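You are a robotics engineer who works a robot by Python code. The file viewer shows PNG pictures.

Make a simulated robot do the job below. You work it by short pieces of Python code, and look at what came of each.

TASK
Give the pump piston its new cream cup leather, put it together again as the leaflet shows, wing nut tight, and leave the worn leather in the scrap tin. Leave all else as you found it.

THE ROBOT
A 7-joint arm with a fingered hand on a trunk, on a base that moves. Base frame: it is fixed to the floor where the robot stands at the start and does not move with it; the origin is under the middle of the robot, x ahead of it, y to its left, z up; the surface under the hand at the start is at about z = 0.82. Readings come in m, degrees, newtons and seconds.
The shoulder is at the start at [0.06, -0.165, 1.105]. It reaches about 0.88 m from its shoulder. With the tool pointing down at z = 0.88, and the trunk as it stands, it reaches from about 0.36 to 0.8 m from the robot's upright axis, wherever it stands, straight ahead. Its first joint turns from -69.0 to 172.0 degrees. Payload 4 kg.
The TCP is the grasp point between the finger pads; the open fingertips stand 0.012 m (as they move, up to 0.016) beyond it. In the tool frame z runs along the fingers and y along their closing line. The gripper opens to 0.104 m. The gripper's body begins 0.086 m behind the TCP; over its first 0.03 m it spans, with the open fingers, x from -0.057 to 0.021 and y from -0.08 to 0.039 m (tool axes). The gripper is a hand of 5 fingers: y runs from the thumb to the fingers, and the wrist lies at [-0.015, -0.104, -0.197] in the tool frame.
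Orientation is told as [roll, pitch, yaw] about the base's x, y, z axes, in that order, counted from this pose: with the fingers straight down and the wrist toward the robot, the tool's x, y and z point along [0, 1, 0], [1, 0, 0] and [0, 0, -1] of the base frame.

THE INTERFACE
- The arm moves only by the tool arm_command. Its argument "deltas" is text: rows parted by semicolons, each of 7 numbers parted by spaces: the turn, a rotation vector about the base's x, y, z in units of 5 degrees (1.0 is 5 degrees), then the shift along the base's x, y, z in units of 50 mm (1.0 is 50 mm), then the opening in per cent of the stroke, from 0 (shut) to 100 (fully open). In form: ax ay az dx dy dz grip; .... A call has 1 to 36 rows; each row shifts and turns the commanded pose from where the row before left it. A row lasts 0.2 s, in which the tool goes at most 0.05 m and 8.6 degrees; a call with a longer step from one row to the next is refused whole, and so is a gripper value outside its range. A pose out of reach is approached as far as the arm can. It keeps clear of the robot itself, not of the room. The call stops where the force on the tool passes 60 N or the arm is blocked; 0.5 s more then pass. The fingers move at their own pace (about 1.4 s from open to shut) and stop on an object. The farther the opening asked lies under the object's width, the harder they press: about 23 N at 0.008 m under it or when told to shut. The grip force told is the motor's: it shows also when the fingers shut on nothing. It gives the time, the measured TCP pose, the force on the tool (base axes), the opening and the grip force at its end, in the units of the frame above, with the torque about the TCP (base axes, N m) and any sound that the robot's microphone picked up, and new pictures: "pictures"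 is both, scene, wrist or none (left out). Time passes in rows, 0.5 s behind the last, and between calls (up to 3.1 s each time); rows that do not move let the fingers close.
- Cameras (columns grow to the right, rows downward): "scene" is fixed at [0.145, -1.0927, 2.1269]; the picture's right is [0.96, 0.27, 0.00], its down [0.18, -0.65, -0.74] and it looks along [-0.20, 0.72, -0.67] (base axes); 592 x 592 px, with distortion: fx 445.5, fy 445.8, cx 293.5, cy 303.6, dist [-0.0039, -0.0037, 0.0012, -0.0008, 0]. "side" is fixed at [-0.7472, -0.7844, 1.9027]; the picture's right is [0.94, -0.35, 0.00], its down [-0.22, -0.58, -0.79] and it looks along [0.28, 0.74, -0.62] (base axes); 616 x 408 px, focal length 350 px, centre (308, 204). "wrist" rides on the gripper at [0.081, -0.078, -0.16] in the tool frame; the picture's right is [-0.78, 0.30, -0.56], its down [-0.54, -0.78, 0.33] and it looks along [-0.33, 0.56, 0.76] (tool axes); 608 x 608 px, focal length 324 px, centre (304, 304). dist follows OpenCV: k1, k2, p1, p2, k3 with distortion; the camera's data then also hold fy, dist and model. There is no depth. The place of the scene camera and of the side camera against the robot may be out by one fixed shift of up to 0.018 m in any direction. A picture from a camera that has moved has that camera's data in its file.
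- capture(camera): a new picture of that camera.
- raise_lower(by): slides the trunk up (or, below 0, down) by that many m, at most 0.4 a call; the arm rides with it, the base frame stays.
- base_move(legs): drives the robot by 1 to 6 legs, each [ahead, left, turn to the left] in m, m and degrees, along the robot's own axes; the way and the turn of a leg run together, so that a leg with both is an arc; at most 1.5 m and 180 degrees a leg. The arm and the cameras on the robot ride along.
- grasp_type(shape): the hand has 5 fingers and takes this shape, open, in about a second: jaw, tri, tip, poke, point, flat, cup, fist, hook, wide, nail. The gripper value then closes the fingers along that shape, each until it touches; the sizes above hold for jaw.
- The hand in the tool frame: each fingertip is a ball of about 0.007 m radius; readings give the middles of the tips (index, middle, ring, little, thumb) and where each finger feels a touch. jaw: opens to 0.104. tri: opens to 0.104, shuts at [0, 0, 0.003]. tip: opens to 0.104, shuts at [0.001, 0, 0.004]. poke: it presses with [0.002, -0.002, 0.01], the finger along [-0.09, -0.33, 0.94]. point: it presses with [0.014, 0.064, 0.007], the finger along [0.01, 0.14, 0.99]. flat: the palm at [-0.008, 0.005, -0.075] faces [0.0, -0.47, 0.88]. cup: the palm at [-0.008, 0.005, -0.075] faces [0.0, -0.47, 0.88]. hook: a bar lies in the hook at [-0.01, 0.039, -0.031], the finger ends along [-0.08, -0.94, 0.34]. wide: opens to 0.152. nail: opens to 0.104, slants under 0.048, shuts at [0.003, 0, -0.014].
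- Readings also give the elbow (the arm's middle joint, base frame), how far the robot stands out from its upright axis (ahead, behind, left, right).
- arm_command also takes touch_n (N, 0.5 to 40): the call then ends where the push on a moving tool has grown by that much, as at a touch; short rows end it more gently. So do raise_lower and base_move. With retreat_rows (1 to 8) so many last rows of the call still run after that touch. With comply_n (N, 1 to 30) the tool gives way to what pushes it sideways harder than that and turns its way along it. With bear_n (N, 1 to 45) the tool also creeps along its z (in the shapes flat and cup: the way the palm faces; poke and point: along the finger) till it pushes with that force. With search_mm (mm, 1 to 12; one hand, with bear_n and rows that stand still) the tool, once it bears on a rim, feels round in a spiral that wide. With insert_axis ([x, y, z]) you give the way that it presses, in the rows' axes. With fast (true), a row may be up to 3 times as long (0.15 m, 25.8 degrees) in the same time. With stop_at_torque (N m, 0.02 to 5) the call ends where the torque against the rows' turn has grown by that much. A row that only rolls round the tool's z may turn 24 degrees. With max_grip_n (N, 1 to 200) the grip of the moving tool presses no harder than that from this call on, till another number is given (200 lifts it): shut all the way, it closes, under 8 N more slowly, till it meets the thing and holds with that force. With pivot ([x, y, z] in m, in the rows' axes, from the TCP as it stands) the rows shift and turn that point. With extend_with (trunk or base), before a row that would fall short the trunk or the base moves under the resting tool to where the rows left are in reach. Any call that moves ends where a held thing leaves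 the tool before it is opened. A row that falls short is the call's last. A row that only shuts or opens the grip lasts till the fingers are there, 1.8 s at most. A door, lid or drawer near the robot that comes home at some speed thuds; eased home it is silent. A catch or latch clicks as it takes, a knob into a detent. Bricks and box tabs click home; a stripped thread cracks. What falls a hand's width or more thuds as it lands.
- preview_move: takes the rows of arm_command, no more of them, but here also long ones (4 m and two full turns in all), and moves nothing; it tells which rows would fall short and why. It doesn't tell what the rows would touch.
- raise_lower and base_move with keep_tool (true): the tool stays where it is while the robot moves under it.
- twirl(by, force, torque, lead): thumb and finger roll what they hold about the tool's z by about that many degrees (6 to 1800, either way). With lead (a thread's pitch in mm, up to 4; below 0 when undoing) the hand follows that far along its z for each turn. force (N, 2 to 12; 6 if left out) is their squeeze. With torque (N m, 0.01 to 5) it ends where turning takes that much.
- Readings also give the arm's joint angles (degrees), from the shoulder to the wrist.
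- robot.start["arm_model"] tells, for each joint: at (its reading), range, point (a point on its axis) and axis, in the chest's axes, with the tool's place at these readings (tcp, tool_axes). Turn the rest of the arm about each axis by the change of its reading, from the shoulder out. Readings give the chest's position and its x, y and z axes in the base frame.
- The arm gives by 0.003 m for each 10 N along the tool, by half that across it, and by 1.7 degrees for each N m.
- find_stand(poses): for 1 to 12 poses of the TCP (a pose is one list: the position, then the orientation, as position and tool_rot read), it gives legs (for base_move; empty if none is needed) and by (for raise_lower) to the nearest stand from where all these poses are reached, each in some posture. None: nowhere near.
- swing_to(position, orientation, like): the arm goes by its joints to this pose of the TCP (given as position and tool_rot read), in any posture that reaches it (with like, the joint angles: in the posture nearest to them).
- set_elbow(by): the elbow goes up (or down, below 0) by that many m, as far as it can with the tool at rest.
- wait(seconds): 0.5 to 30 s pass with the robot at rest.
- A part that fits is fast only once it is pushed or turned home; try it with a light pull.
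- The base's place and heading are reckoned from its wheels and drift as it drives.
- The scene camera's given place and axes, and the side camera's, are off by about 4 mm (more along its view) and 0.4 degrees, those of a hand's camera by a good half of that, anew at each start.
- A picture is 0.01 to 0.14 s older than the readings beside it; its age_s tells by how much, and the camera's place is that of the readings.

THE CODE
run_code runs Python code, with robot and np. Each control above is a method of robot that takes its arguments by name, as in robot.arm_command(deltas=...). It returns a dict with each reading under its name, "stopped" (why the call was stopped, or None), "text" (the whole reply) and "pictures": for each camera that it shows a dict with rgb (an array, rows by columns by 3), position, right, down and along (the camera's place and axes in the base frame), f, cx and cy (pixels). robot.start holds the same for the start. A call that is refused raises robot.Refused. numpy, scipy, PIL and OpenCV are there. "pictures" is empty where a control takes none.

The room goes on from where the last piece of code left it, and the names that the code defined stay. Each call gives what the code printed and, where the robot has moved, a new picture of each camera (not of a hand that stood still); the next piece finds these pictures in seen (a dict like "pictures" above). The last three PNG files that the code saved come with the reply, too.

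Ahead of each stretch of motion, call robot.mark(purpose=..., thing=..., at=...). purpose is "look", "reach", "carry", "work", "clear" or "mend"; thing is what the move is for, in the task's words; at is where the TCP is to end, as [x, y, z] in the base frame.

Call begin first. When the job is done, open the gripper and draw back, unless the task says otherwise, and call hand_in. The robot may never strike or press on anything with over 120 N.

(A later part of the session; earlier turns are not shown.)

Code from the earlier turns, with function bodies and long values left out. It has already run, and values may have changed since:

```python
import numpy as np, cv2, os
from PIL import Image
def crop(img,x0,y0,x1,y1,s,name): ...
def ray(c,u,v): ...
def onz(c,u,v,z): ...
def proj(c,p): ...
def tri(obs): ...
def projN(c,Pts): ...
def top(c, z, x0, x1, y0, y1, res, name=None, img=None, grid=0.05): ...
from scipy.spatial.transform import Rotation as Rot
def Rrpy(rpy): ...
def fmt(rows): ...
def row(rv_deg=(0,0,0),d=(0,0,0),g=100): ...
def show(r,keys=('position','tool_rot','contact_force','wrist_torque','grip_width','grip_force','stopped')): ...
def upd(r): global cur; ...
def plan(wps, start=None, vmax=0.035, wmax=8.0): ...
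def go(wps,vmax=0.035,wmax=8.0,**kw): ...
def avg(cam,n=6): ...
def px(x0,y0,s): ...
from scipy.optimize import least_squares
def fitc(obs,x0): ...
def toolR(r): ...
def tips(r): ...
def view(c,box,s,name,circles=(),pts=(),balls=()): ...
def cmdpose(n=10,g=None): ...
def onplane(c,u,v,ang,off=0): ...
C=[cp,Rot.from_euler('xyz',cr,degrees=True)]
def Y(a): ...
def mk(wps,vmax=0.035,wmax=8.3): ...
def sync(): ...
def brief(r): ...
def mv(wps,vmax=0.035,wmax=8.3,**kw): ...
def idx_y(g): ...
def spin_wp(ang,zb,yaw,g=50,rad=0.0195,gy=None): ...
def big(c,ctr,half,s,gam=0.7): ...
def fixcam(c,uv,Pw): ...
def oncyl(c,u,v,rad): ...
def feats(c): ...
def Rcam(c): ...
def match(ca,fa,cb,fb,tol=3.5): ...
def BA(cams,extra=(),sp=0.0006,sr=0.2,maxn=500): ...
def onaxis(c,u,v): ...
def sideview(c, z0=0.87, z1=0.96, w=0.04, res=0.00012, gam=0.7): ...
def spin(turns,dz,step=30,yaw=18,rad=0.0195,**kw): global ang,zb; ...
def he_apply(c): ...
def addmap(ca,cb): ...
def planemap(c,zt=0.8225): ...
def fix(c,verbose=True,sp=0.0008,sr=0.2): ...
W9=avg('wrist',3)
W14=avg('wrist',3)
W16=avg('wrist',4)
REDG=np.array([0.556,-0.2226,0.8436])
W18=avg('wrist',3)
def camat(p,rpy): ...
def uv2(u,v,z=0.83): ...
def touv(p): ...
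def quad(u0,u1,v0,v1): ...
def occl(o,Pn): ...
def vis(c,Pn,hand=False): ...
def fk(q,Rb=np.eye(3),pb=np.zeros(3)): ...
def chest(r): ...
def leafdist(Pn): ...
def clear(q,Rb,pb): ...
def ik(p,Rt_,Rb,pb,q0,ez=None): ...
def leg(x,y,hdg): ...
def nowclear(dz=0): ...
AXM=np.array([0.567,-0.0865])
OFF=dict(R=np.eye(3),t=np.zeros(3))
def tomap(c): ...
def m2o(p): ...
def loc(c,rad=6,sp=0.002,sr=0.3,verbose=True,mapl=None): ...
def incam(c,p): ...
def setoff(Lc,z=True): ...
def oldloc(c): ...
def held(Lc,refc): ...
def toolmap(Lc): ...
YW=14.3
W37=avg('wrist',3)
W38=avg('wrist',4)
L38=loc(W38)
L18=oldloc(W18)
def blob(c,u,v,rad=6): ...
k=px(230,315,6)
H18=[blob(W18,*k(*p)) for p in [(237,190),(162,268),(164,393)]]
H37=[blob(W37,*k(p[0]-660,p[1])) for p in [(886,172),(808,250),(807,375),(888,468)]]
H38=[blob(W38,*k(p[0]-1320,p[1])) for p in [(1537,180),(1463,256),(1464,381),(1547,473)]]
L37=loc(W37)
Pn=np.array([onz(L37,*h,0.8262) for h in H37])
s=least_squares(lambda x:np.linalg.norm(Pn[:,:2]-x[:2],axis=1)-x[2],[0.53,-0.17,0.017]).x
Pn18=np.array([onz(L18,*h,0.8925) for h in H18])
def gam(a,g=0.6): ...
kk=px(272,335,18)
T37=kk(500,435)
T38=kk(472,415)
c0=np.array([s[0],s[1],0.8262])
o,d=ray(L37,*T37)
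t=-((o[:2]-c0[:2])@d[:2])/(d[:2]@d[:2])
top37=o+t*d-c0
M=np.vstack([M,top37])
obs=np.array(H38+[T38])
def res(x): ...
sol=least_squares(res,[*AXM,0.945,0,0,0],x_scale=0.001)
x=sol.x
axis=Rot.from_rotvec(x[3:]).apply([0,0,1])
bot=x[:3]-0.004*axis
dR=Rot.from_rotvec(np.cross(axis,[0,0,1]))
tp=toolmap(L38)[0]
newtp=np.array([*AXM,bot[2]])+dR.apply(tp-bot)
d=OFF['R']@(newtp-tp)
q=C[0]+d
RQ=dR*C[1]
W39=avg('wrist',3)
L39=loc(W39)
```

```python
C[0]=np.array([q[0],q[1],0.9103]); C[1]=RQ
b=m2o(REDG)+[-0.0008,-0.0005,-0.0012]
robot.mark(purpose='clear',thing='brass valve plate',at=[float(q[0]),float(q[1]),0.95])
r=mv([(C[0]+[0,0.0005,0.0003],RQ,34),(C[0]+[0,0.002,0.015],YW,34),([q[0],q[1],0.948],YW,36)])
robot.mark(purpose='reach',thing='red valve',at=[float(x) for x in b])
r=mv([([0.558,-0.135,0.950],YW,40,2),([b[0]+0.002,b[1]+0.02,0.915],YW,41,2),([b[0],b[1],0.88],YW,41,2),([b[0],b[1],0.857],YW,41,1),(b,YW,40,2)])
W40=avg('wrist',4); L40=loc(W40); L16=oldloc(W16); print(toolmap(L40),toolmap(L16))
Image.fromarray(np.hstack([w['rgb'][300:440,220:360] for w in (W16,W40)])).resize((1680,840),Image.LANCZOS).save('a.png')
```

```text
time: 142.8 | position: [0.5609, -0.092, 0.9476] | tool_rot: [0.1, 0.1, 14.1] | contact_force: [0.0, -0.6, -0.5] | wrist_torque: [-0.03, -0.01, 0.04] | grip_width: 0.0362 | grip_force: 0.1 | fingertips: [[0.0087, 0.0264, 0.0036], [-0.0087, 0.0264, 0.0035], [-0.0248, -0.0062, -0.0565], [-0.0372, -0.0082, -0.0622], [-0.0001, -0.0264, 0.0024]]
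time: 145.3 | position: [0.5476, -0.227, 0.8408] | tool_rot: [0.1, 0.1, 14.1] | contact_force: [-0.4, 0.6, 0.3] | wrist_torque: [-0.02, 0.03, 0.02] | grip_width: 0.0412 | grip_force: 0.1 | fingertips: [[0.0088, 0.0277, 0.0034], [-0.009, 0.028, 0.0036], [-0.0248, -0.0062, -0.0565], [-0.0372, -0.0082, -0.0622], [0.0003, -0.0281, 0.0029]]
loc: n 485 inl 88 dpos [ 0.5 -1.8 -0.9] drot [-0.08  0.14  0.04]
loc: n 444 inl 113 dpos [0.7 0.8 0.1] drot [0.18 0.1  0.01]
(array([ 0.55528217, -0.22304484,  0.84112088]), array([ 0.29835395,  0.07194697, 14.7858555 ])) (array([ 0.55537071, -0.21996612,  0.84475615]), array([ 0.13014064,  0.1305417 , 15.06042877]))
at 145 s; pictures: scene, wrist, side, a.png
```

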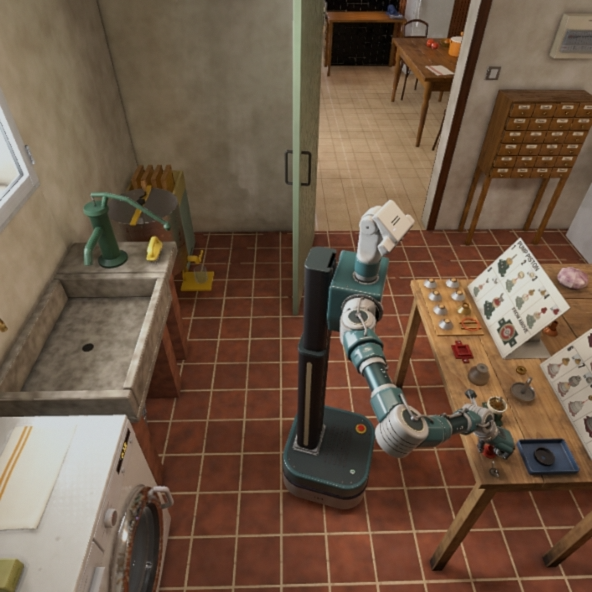

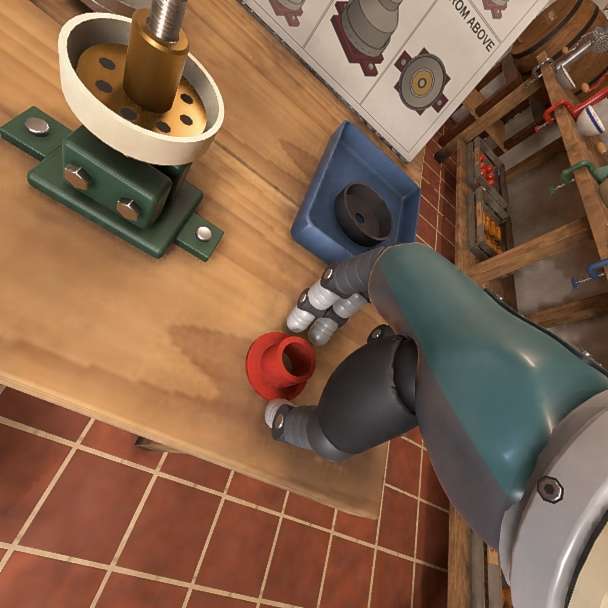

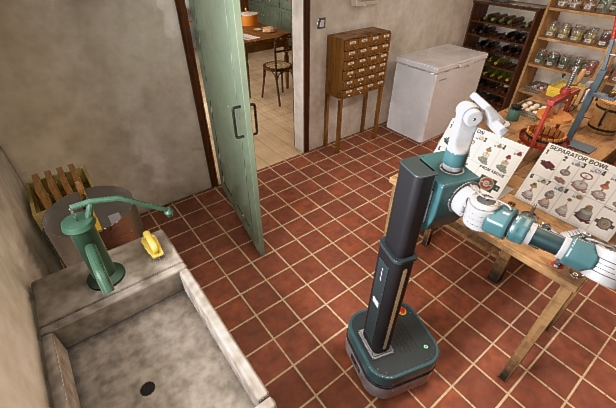

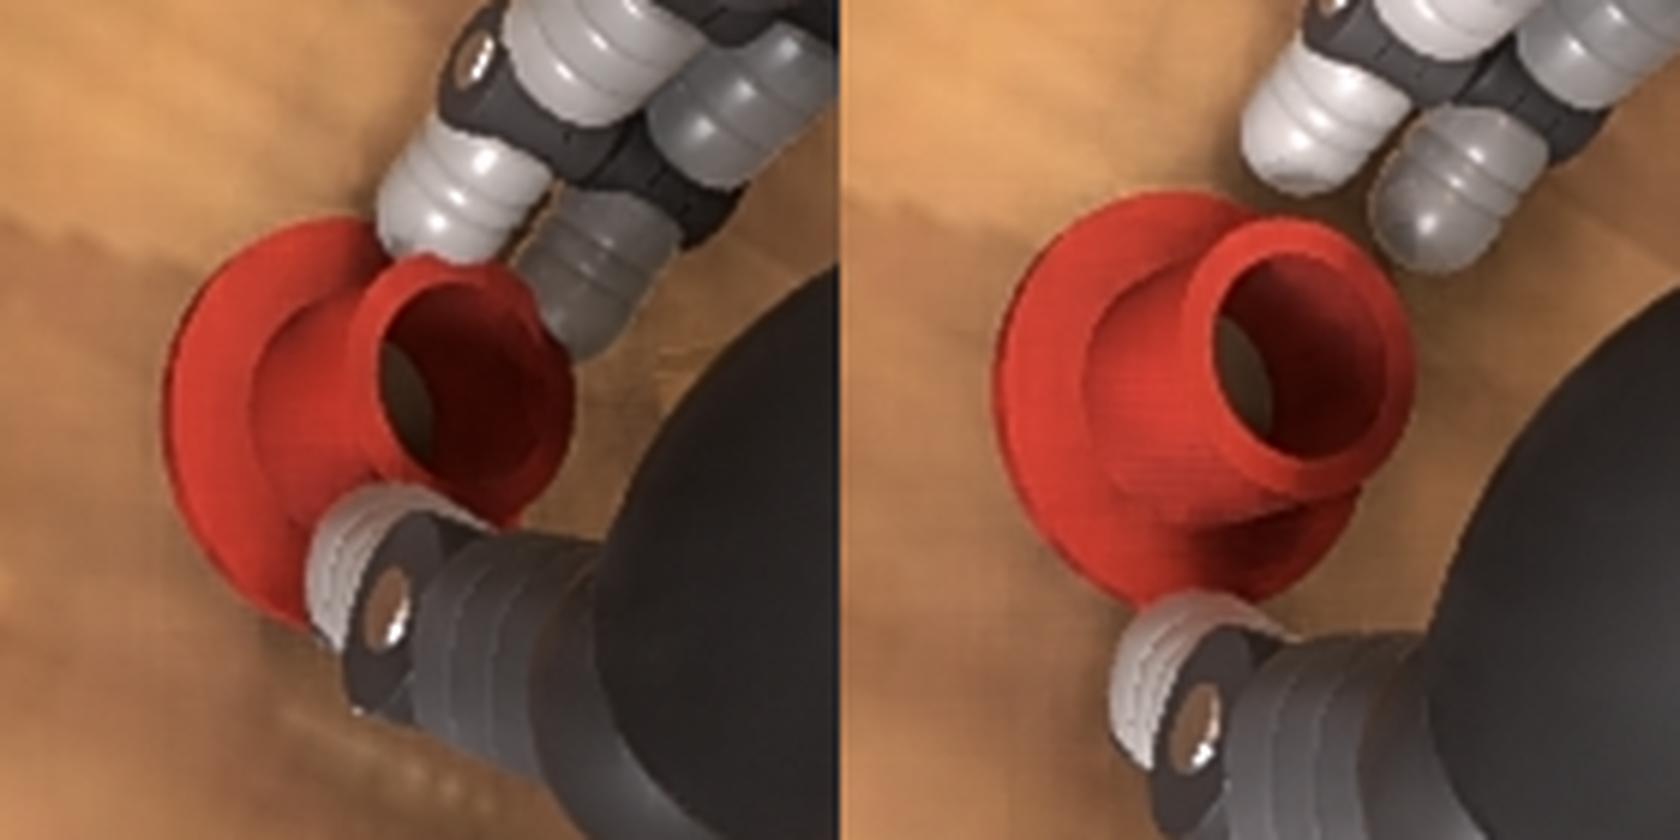

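```python
q=C[0]+[0.0002,0.003,0.0012]
r=mv([(q,14.6,32,2),(q,14.6,0)],max_grip_n=8)
W41=avg('wrist',3); print(q)
ao=m2o([*AXM,0.92])+[-0.0005,0.0008,0]
robot.mark(purpose='carry',thing='red valve',at=[float(ao[0]),float(ao[1]),0.912])
r=mv([(q+[0,0,0.012],14.6,0),([q[0],q[1]+0.005,0.895],14.6,0,2),([0.553,-0.18,0.95],14.6,0,2),([0.558,-0.125,0.968],14.6,0,2),([ao[0],ao[1],0.967],14.6,0,2),([ao[0],ao[1],0.959],14.6,0,1)])
W42=avg('wrist',4); L42=loc(W42); print(toolmap(L42),C[0])
L14=oldloc(W14); print('seated ref',toolmap(L14))
Image.fromarray(np.hstack([w['rgb'][315:425,230:340] for w in (W14,W41,W42)])).resize((1980,660),Image.LANCZOS).save('a.png')
```

```text
time: 147.0 | position: [0.5497, -0.2244, 0.8424] | tool_rot: [0.1, 0.1, 14.1] | contact_force: [0.0, -0.3, -0.6] | wrist_torque: [0.03, 0.01, 0.02] | grip_width: 0.0188 | grip_force: 5.4 | fingertips: [[0.0088, 0.015, 0.0036], [-0.0099, 0.0155, 0.0044], [-0.0243, -0.0065, -0.0548], [-0.0363, -0.0079, -0.062], [-0.0003, -0.0208, 0.0036]] | touch: [[0.0066, 0.0103, 0.0041], [-0.0049, 0.0101, 0.0039], -, -, [-0.0014, -0.0148, 0.0031]]
[ 0.5483125  -0.22384767  0.84286369]
time: 149.5 | position: [0.5627, -0.0884, 0.9589] | tool_rot: [0.2, 0.1, 14.5] | contact_force: [0.5, 0.3, 0.2] | wrist_torque: [0.02, -0.06, 0.0] | grip_width: 0.0184 | grip_force: 5.1 | fingertips: [[0.0088, 0.015, 0.0036], [-0.0094, 0.0154, 0.0034], [-0.025, -0.0049, -0.0651], [-0.0376, -0.0064, -0.0707], [0.0001, -0.0197, 0.0035]] | touch: [[0.0078, 0.0102, 0.0044], [-0.0047, 0.0113, 0.0043], -, -, [-0.0014, -0.0143, 0.0033]]
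loc: n 3314 inl 955 dpos [ 0.4 -2.1 -0.4] drot [0.06 0.09 0.05]
(array([ 0.56749812, -0.08523181,  0.96046379]), array([ 0.32582502,  0.13304607, 15.25244131])) [ 0.56097231 -0.08958275  0.959     ]
loc: n 2916 inl 911 dpos [-0.3 -0.1  0.1] drot [-0.07  0.12 -0.03]
seated ref (array([ 0.56613291, -0.08518881,  0.91555206]), array([ 0.04561123,  0.14566613, 15.02412685]))
at 149 s; pictures: scene, wrist, side, a.png
```

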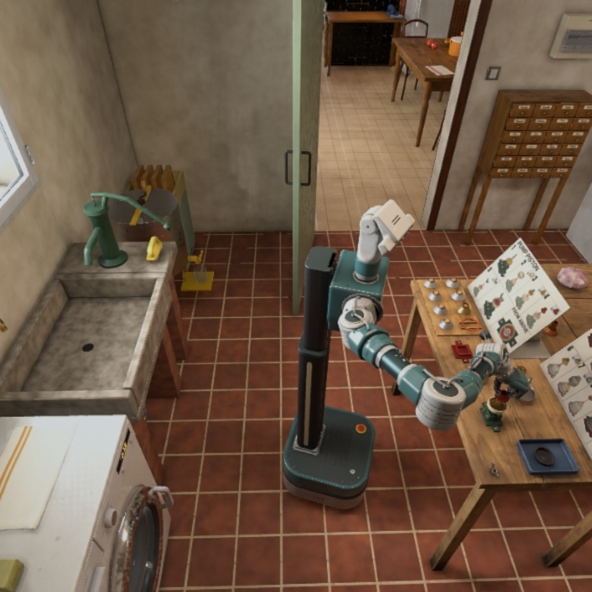

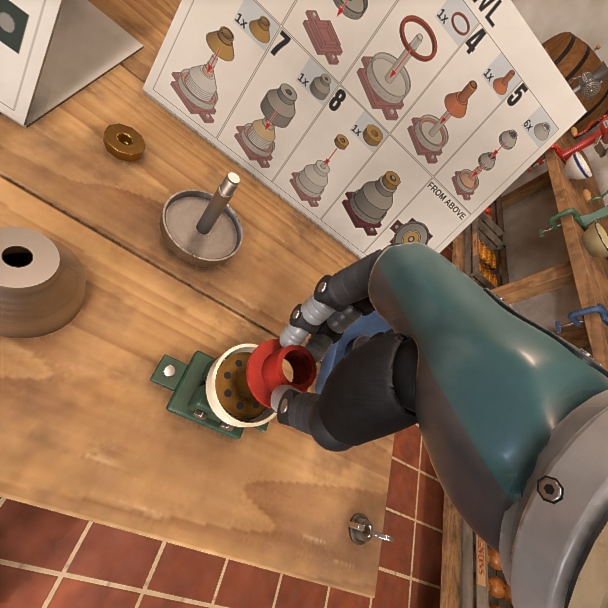

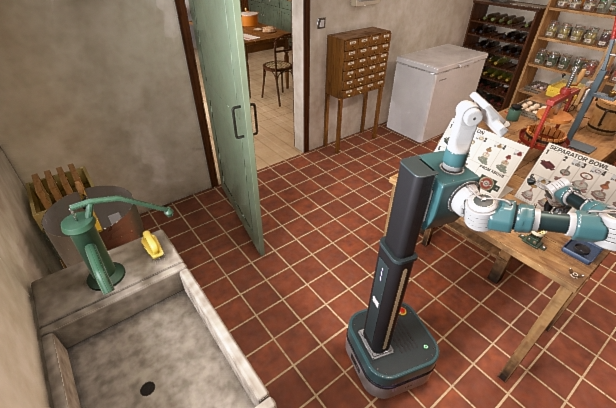

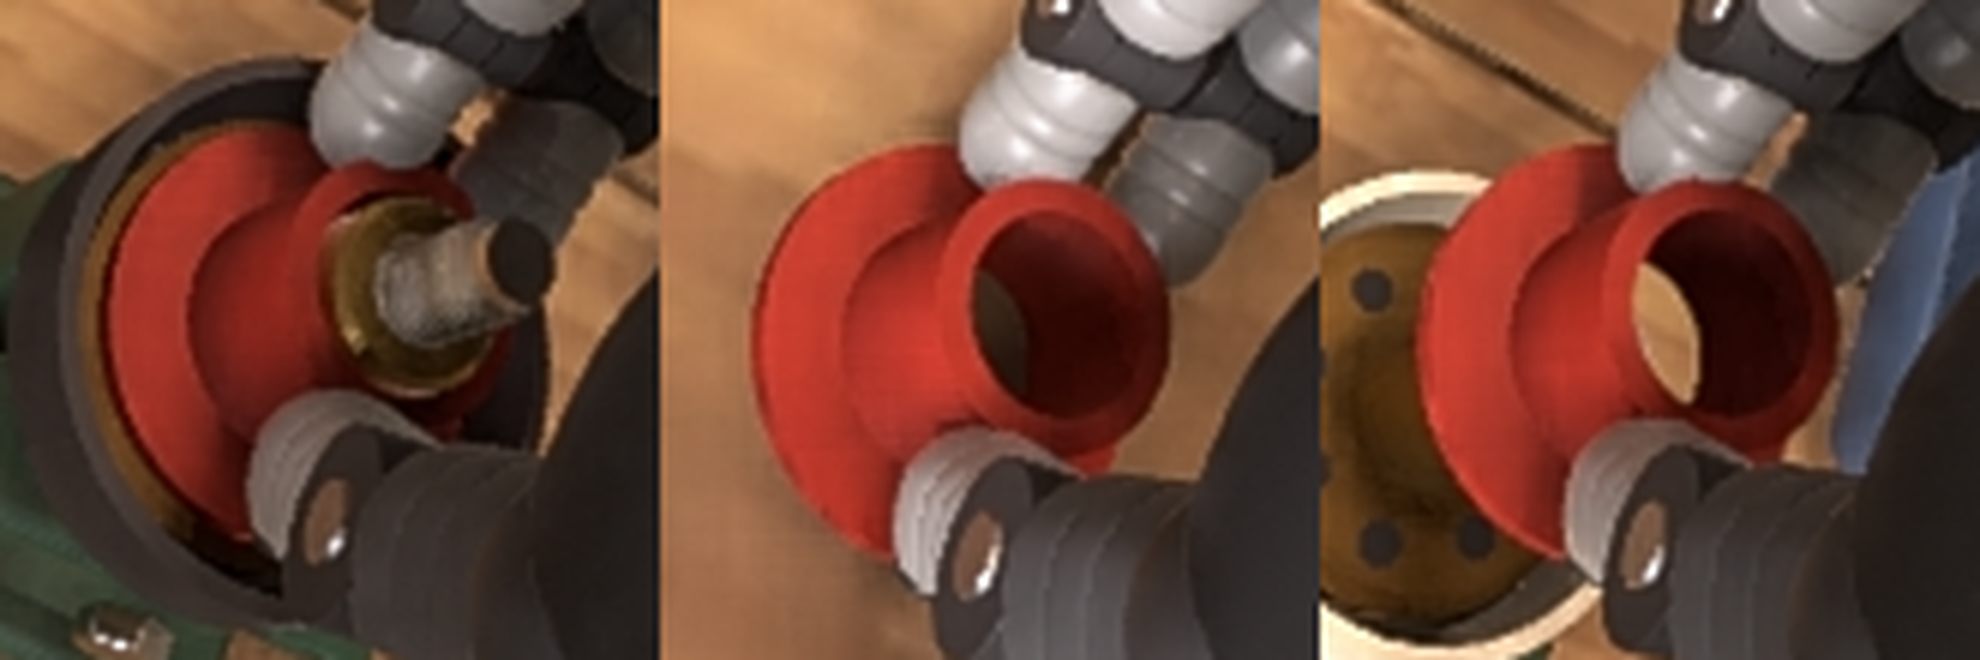

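```python
Image.fromarray(np.hstack([gam(w['rgb'][330:415,240:325],0.7) for w in (W41,W42)])).resize((1870,935),Image.BICUBIC).save('a.png')
crop(W42['rgb'],325,495,405,565,12,'b.png')
L41=loc(W41); print(toolmap(L41))
```

```text
loc: n 532 inl 92 dpos [ 0.   0.1 -0.7] drot [-0.09  0.12  0.08]
(array([ 0.55614145, -0.22014181,  0.84400338]), array([ 0.18441421,  0.11682897, 14.81731111]))
at 149 s; pictures: a.png, b.png
```

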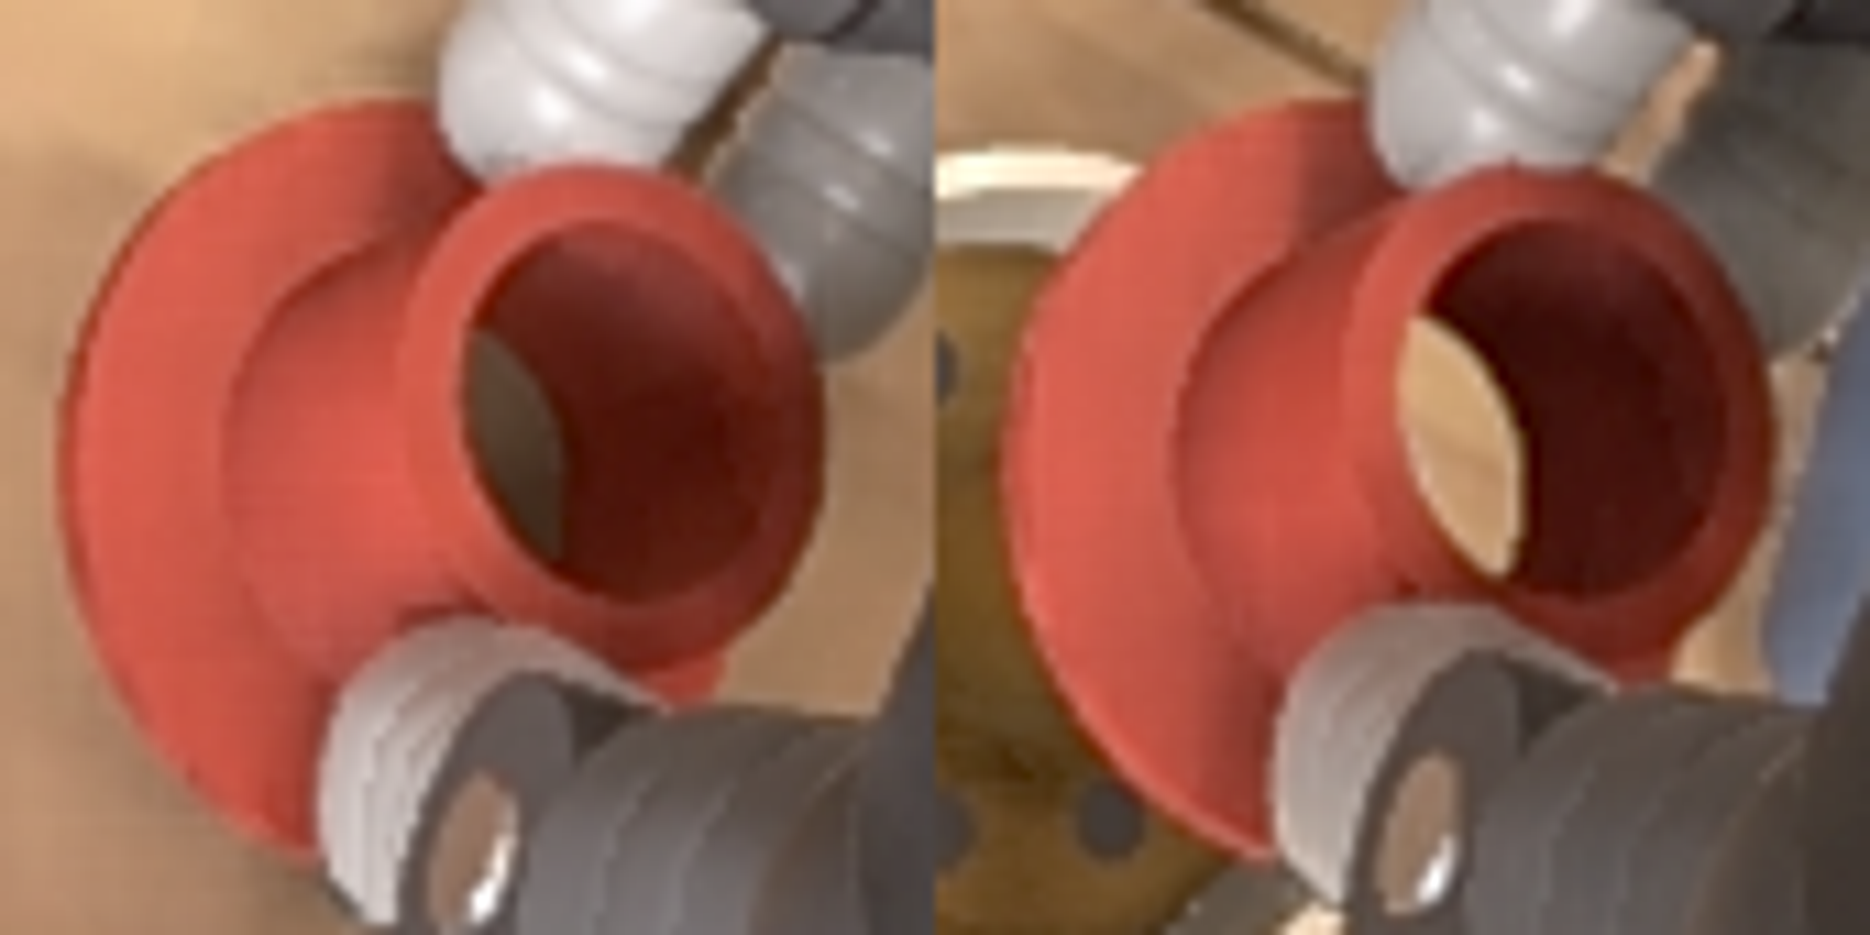

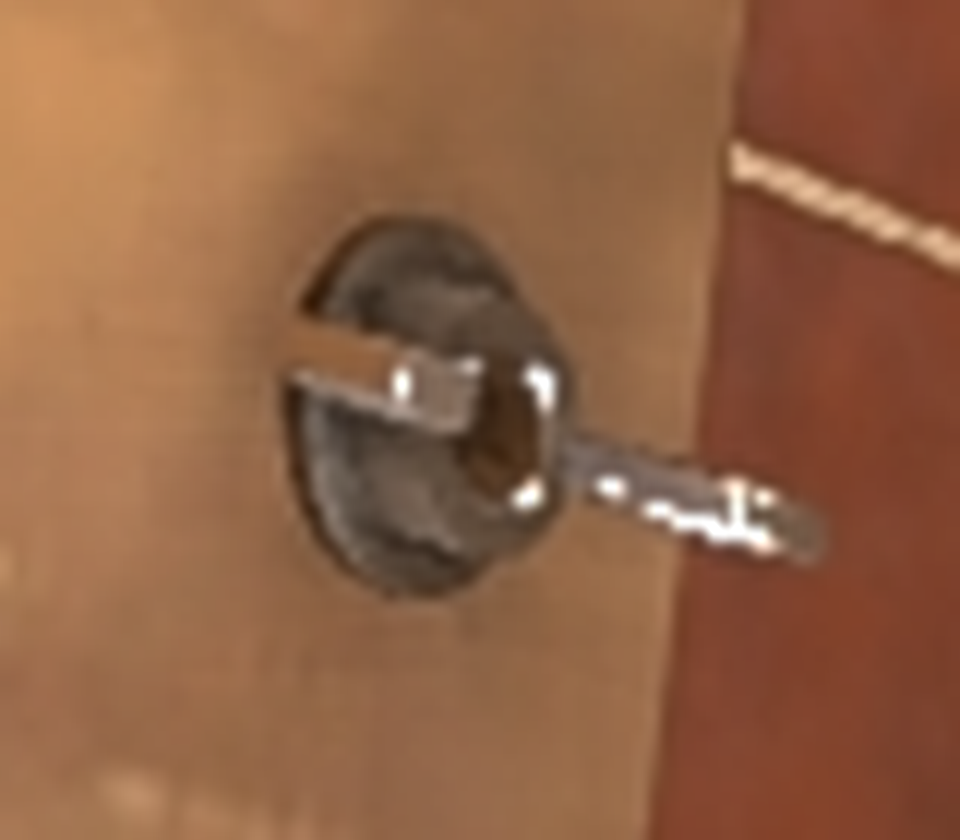

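```python
kr=px(240,330,11)
def fitz(c,pts,z,r=None):
    Pn=np.array([onz(c,u,v,z)[:2] for u,v in pts]); m=Pn.mean(0)
    s=least_squares(lambda x:np.linalg.norm(Pn-x[:2],axis=1)-(x[2] if r is None else r),[m[0]+0.003,m[1]-0.003,0.012]); return s.x.round(4),round(float(np.std(s.fun))*1000,2)
in41=[kr(*p) for p in [(463,385),(480,310),(530,248),(600,220),(680,240),(745,310),(778,430),(745,545),(650,603),(560,578),(490,490)]]
in42=[kr(p[0]-935,p[1]) for p in [(1398,385),(1420,305),(1470,245),(1545,218),(1625,238),(1690,305),(1723,425),(1690,535),(1590,598),(1500,578),(1425,490)]]
d41=[kr(*p) for p in [(58,460),(75,590),(140,735),(240,832),(85,300)]]
d42=[kr(p[0]-935,p[1]) for p in [(1000,470),(1020,600),(1085,740),(1185,835),(1030,330)]]
bb42=[kr(p[0]-935,p[1]) for p in [(1430,318),(1480,360),(1515,430),(1523,500),(1510,570)]]
dz=toolmap(L42)[0][2]-toolmap(L41)[0][2]
print('41 top',fitz(L41,in41,0.8222+0.0225),'disc',fitz(L41,d41,0.8222,0.0222))
t42=fitz(L42,in42,0.8222+0.0225+dz); print('42 top',t42,'disc',fitz(L42,d42,0.8222+dz,0.0222),'bore bottom',fitz(L42,bb42,0.8222+dz,t42[0][2]))
```

```text
41 top (array([ 0.5554, -0.2215,  0.0099]), 0.15) disc (array([ 0.5551, -0.2213,  0.012 ]), 0.17)
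42 top (array([ 0.5671, -0.0868,  0.0101]), 0.14) disc (array([ 0.5666, -0.0872,  0.012 ]), 0.09) bore bottom (array([ 0.5827, -0.0964,  0.012 ]), 2.33)
at 149 s; pictures: none, as the robot has not moved
```

```python
q=C[0]+[0.0001,0.0004,0]
r=mv([(q+[0,0,-0.018],14.6,0,3),(q+[0,0,-0.040],14.6,0,6),(q+[0,0,-0.052],14.6,0,4)],touch_n=3)
W43=avg('wrist',3); L43=loc(W43); print(toolmap(L43))
Image.fromarray(np.hstack([w['rgb'][300:440,220:360] for w in (W14,W43)])).resize((1680,840),Image.LANCZOS).save('a.png')
kn=px(325,495,12)
fl=[kn(*p) for p in [(283,400),(300,500),(350,575),(420,602),(300,300),(350,235),(410,215)]]
nn=fitz(L42,fl,0.8225,0.013); print('nut',nn,touv(nn[0][:2]))
for z in (0.846,0.849):
    a=onz(L42,*kn(400,385),z); b2=onz(L42,*kn(815,535),z); print(a.round(4),b2.round(4),((a+b2)/2).round(4),np.linalg.norm(a-b2),np.degrees(np.arctan2(*(a-b2)[[1,0]])))
```

```text
time: 152.8 | position: [0.5636, -0.0896, 0.9126] | tool_rot: [0.2, 0.1, 14.5] | contact_force: [-0.6, -0.1, 0.9] | wrist_torque: [-0.01, 0.03, 0.0] | grip_width: 0.0188 | grip_force: 6.6 | fingertips: [[0.0088, 0.015, 0.0036], [-0.009, 0.0151, 0.0038], [-0.025, -0.0049, -0.0651], [-0.0376, -0.0064, -0.0707], [-0.0005, -0.0187, 0.0028]] | touch: [[0.0071, 0.0109, 0.0033], [-0.0044, 0.0108, 0.0046], -, -, [-0.0001, -0.0136, 0.0029]] | stopped in row 13: the force on the tool changed by as much as was asked; the commanded pose now lies on the row's line, as far along as the tool got
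sync (array([ 0.5623, -0.0882,  0.9118]), array([-0. ,  0.4, 14. ]))
loc: n 2784 inl 874 dpos [-0.7 -1.9 -1.7] drot [-0.11  0.15 -0.05]
(array([ 0.56746394, -0.08508331,  0.91302137]), array([ 0.2471344 ,  0.15651251, 15.27579884]))
nut (array([ 0.5671, -0.2871,  0.012 ]), 0.38) [0.47  0.428]
[ 0.5607 -0.2663  0.846 ] [ 0.5747 -0.3105  0.846 ] [ 0.5677 -0.2884  0.846 ] 0.04634994330903511 107.58546919607653
[ 0.5597 -0.2637  0.849 ] [ 0.5736 -0.3074  0.849 ] [ 0.5667 -0.2856  0.849 ] 0.045842605375796146 107.58546919607653
at 153 s; pictures: scene, wrist, side, a.png
```

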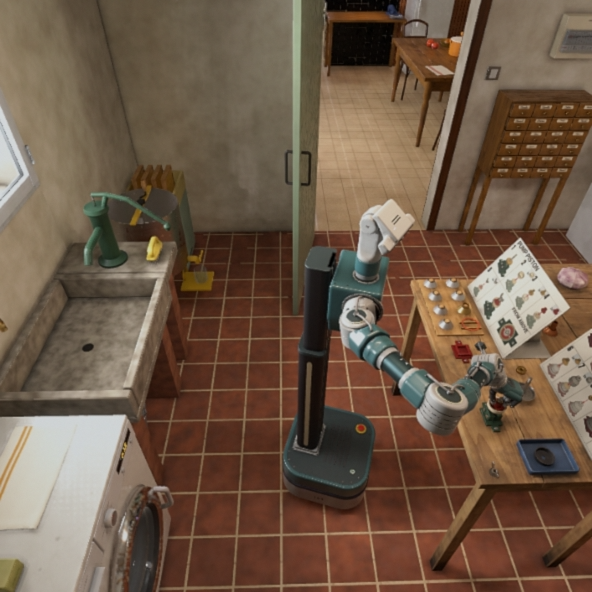

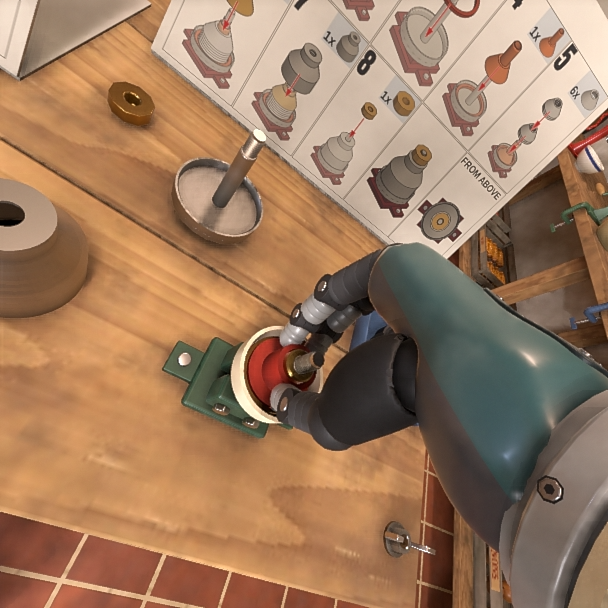

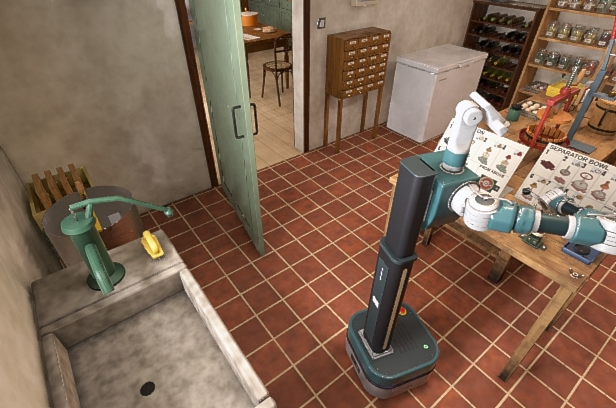

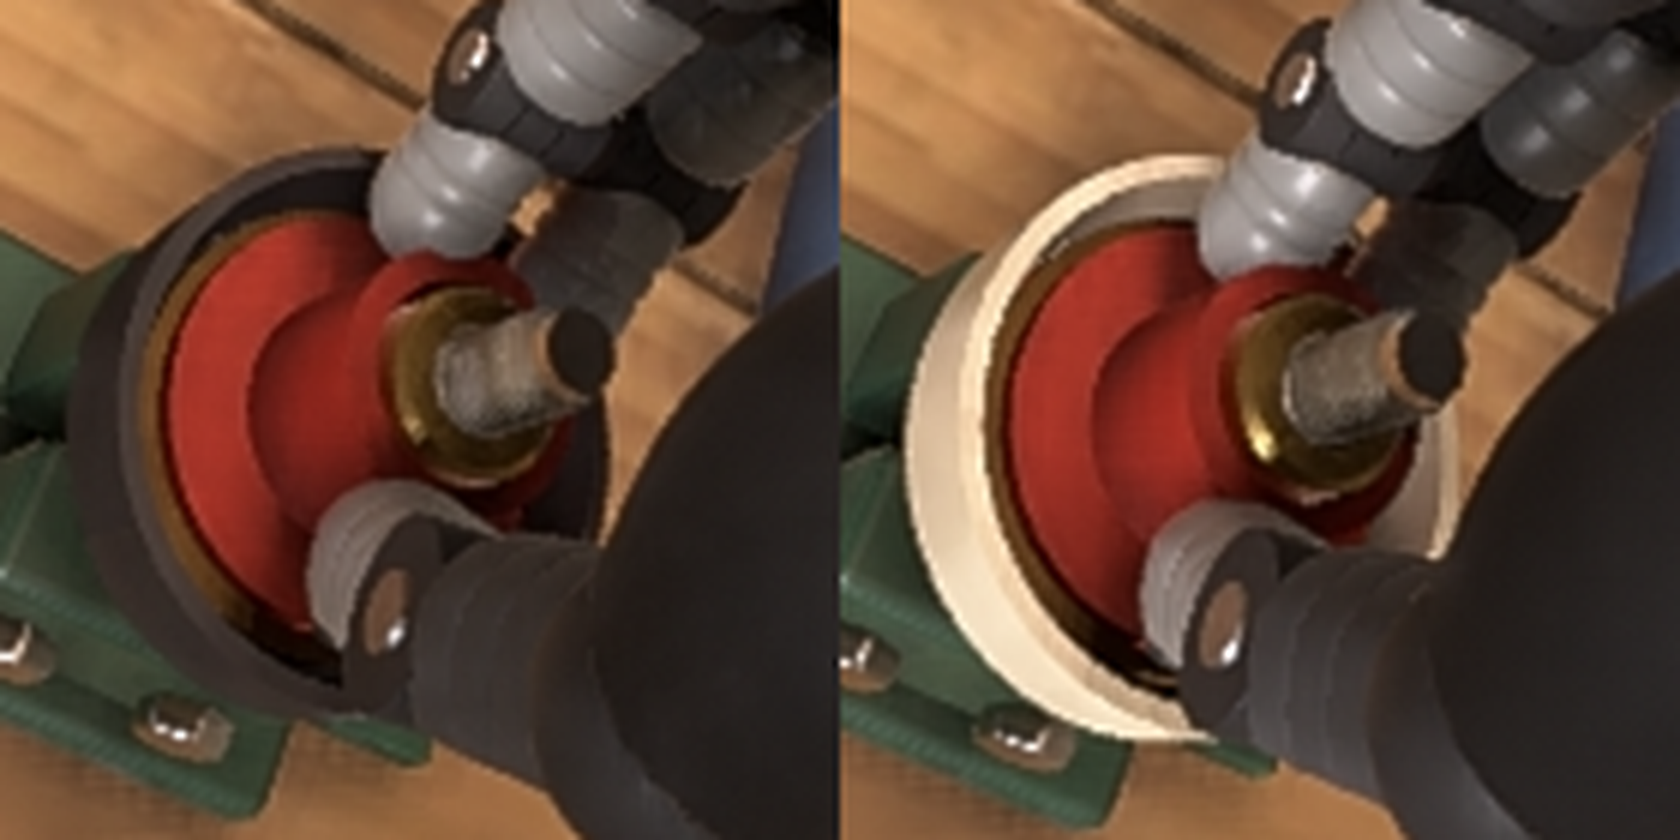

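```python
C[0]=np.array([q[0],q[1],0.9118]); C[1]=Y(14.6)
NC=np.array([0.5592,-0.2905]); YN=17.0
robot.mark(purpose='clear',thing='red valve',at=[float(q[0]),float(q[1]),0.95])
r=mv([(C[0]+[0,0,0.0006],14.6,39),(C[0]+[0,0,0.015],14.6,39),([q[0],q[1],0.948],14.6,38)])
robot.mark(purpose='reach',thing='wing nut',at=[*NC,0.835])
r=mv([([0.561,-0.135,0.950],15,36,2),([0.560,-0.235,0.925],16,34,3),([*NC,0.895],YN,34,3),([*NC,0.875],YN,34,2)])
W44=avg('wrist',4); L44=loc(W44); print(toolmap(L44),C[0])
view(L44,(220,330,330,430),10,'a.png',circles=[(0.5671,-0.2871,0.8225,0.013),(0.5671,-0.2871,0.8355,0.008)])
```

```text
time: 154.9 | position: [0.5619, -0.088, 0.949] | tool_rot: [0.2, 0.1, 14.5] | contact_force: [0.1, 0.5, 0.3] | wrist_torque: [0.02, 0.01, 0.01] | grip_width: 0.0384 | grip_force: 0.1 | fingertips: [[0.0082, 0.0275, 0.004], [-0.0088, 0.027, 0.0032], [-0.0252, -0.007, -0.0548], [-0.0368, -0.0077, -0.0625], [-0.0002, -0.0285, 0.0022]]
time: 157.2 | position: [0.5628, -0.2903, 0.8743] | tool_rot: [0.2, 0.1, 16.9] | contact_force: [0.9, 1.4, 0.3] | wrist_torque: [0.0, 0.02, 0.01] | grip_width: 0.035 | grip_force: 0.0 | fingertips: [[0.0079, 0.0251, 0.0034], [-0.0096, 0.0249, 0.0036], [-0.0252, -0.007, -0.0548], [-0.0366, -0.0091, -0.0617], [0.0004, -0.0263, 0.0029]]
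loc: n 400 inl 90 dpos [ 0.8 -0.3 -1.1] drot [-0.12  0.11  0.21]
(array([ 0.56981585, -0.28707394,  0.87636083]), array([ 0.05386158,  0.31975895, 17.60744521])) [ 0.5592 -0.2905  0.875 ]
at 157 s; pictures: scene, wrist, side, a.png
```

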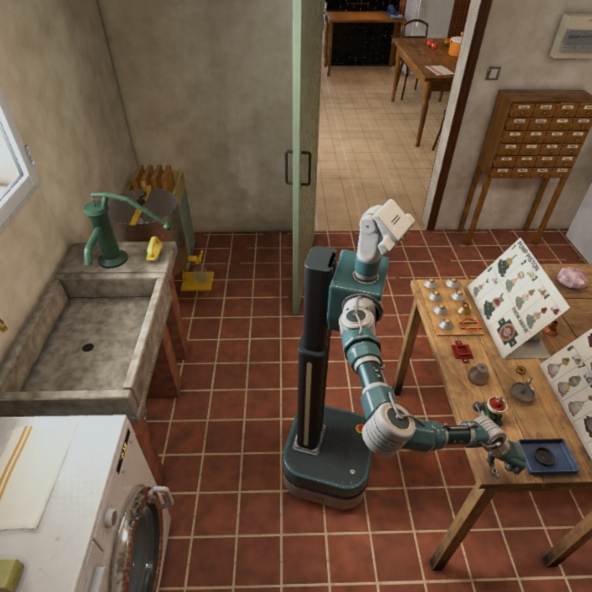

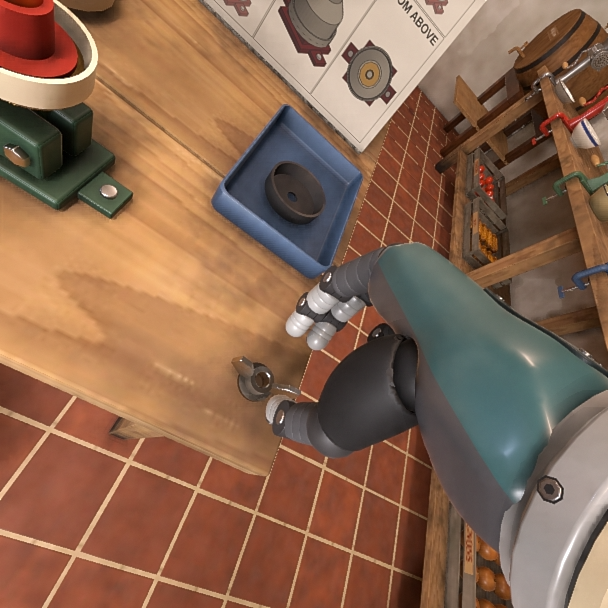

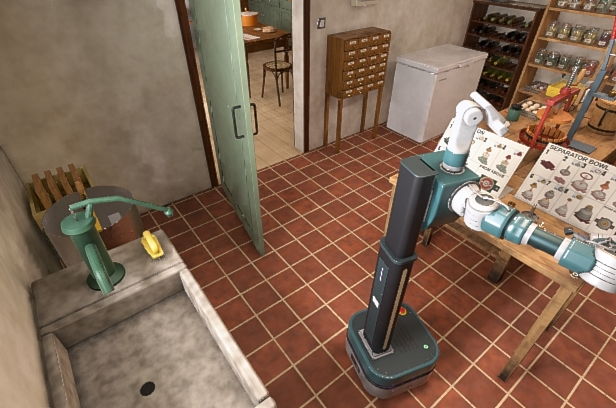

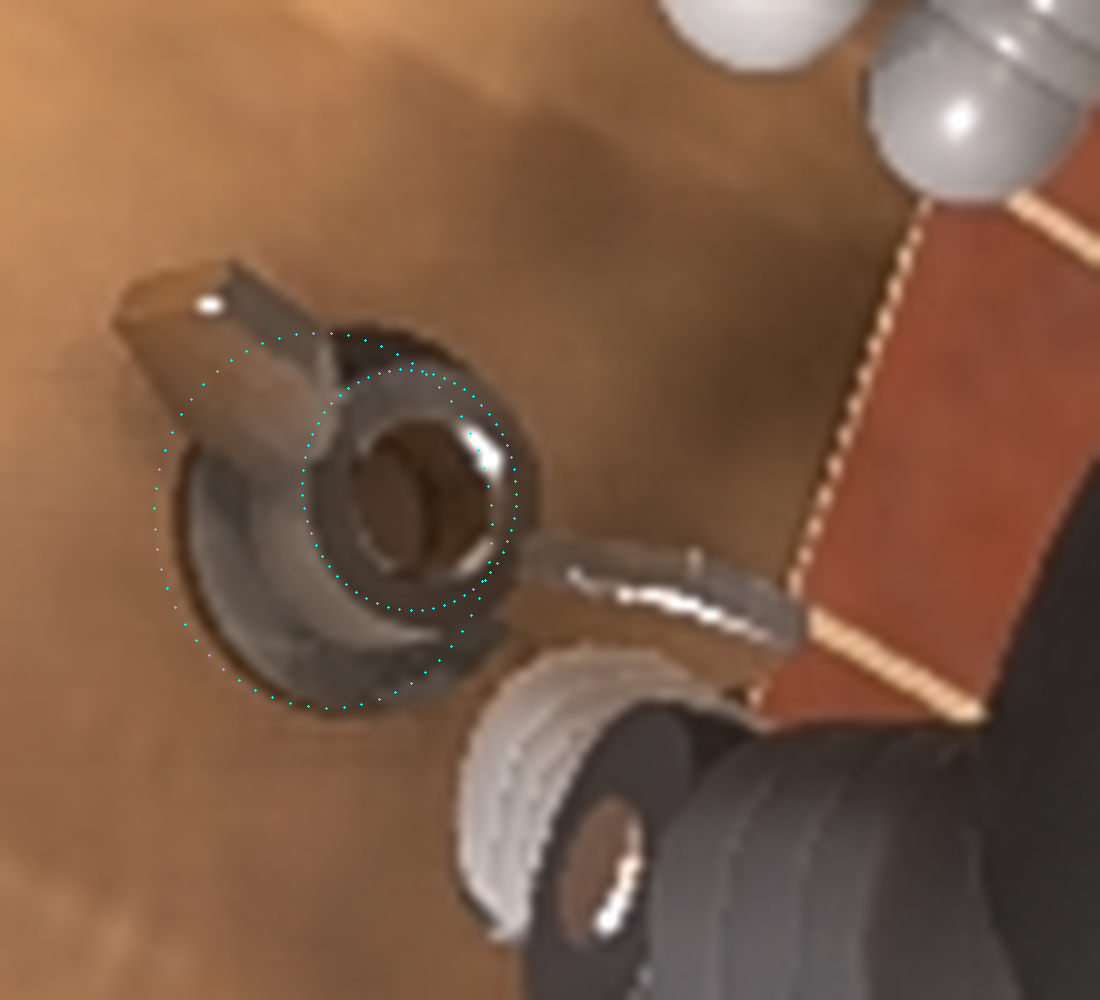

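```python
kn=px(220,330,10)
fl=[kn(*p) for p in [(172,520),(195,620),(260,692),(340,716),(430,695),(180,460)]]
nn=fitz(L44,fl,0.8225,0.013); ntop=onz(L44,*kn(423,495),0.836); print(nn,ntop)
nc=(nn[0][:2]+ntop[:2])/2; tp=toolmap(L44)[0]
d=OFF['R']@(np.array([nc[0]+0.0,nc[1]+0.0005,0.8363])-tp); print(d)
q=C[0]+d
r=mv([(q+[0,0,0.024],YN,31,2),(q,YN,29,5)],touch_n=2)
W45=avg('wrist',3); L45=loc(W45); print(toolmap(L45))
Image.fromarray(np.hstack([gam(w['rgb'][315:425,245:355],0.75) for w in (W9,W45)])).resize((1760,880),Image.LANCZOS).save('a.png')
```

```text
(array([ 0.5675, -0.2885,  0.012 ]), 0.12) [ 0.56716317 -0.28791785  0.836     ]
[-0.00249138 -0.00060646 -0.04006083]
time: 159.2 | position: [0.5601, -0.2923, 0.8345] | tool_rot: [0.2, 0.1, 16.8] | contact_force: [-0.2, -0.6, 0.3] | wrist_torque: [0.01, 0.01, 0.01] | grip_width: 0.0292 | grip_force: 0.1 | fingertips: [[0.0071, 0.023, 0.0033], [-0.0091, 0.0217, 0.0043], [-0.0252, -0.007, -0.0548], [-0.0366, -0.0091, -0.0617], [0.0003, -0.0237, 0.0031]]
loc: n 280 inl 68 dpos [ 0.3 -2.   0.1] drot [-0.1   0.09  0.1 ]
(array([ 0.56690331, -0.2874632 ,  0.83562542]), array([ 0.1740044 ,  0.22121861, 17.55577202]))
at 159 s; pictures: scene, wrist, side, a.png
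```

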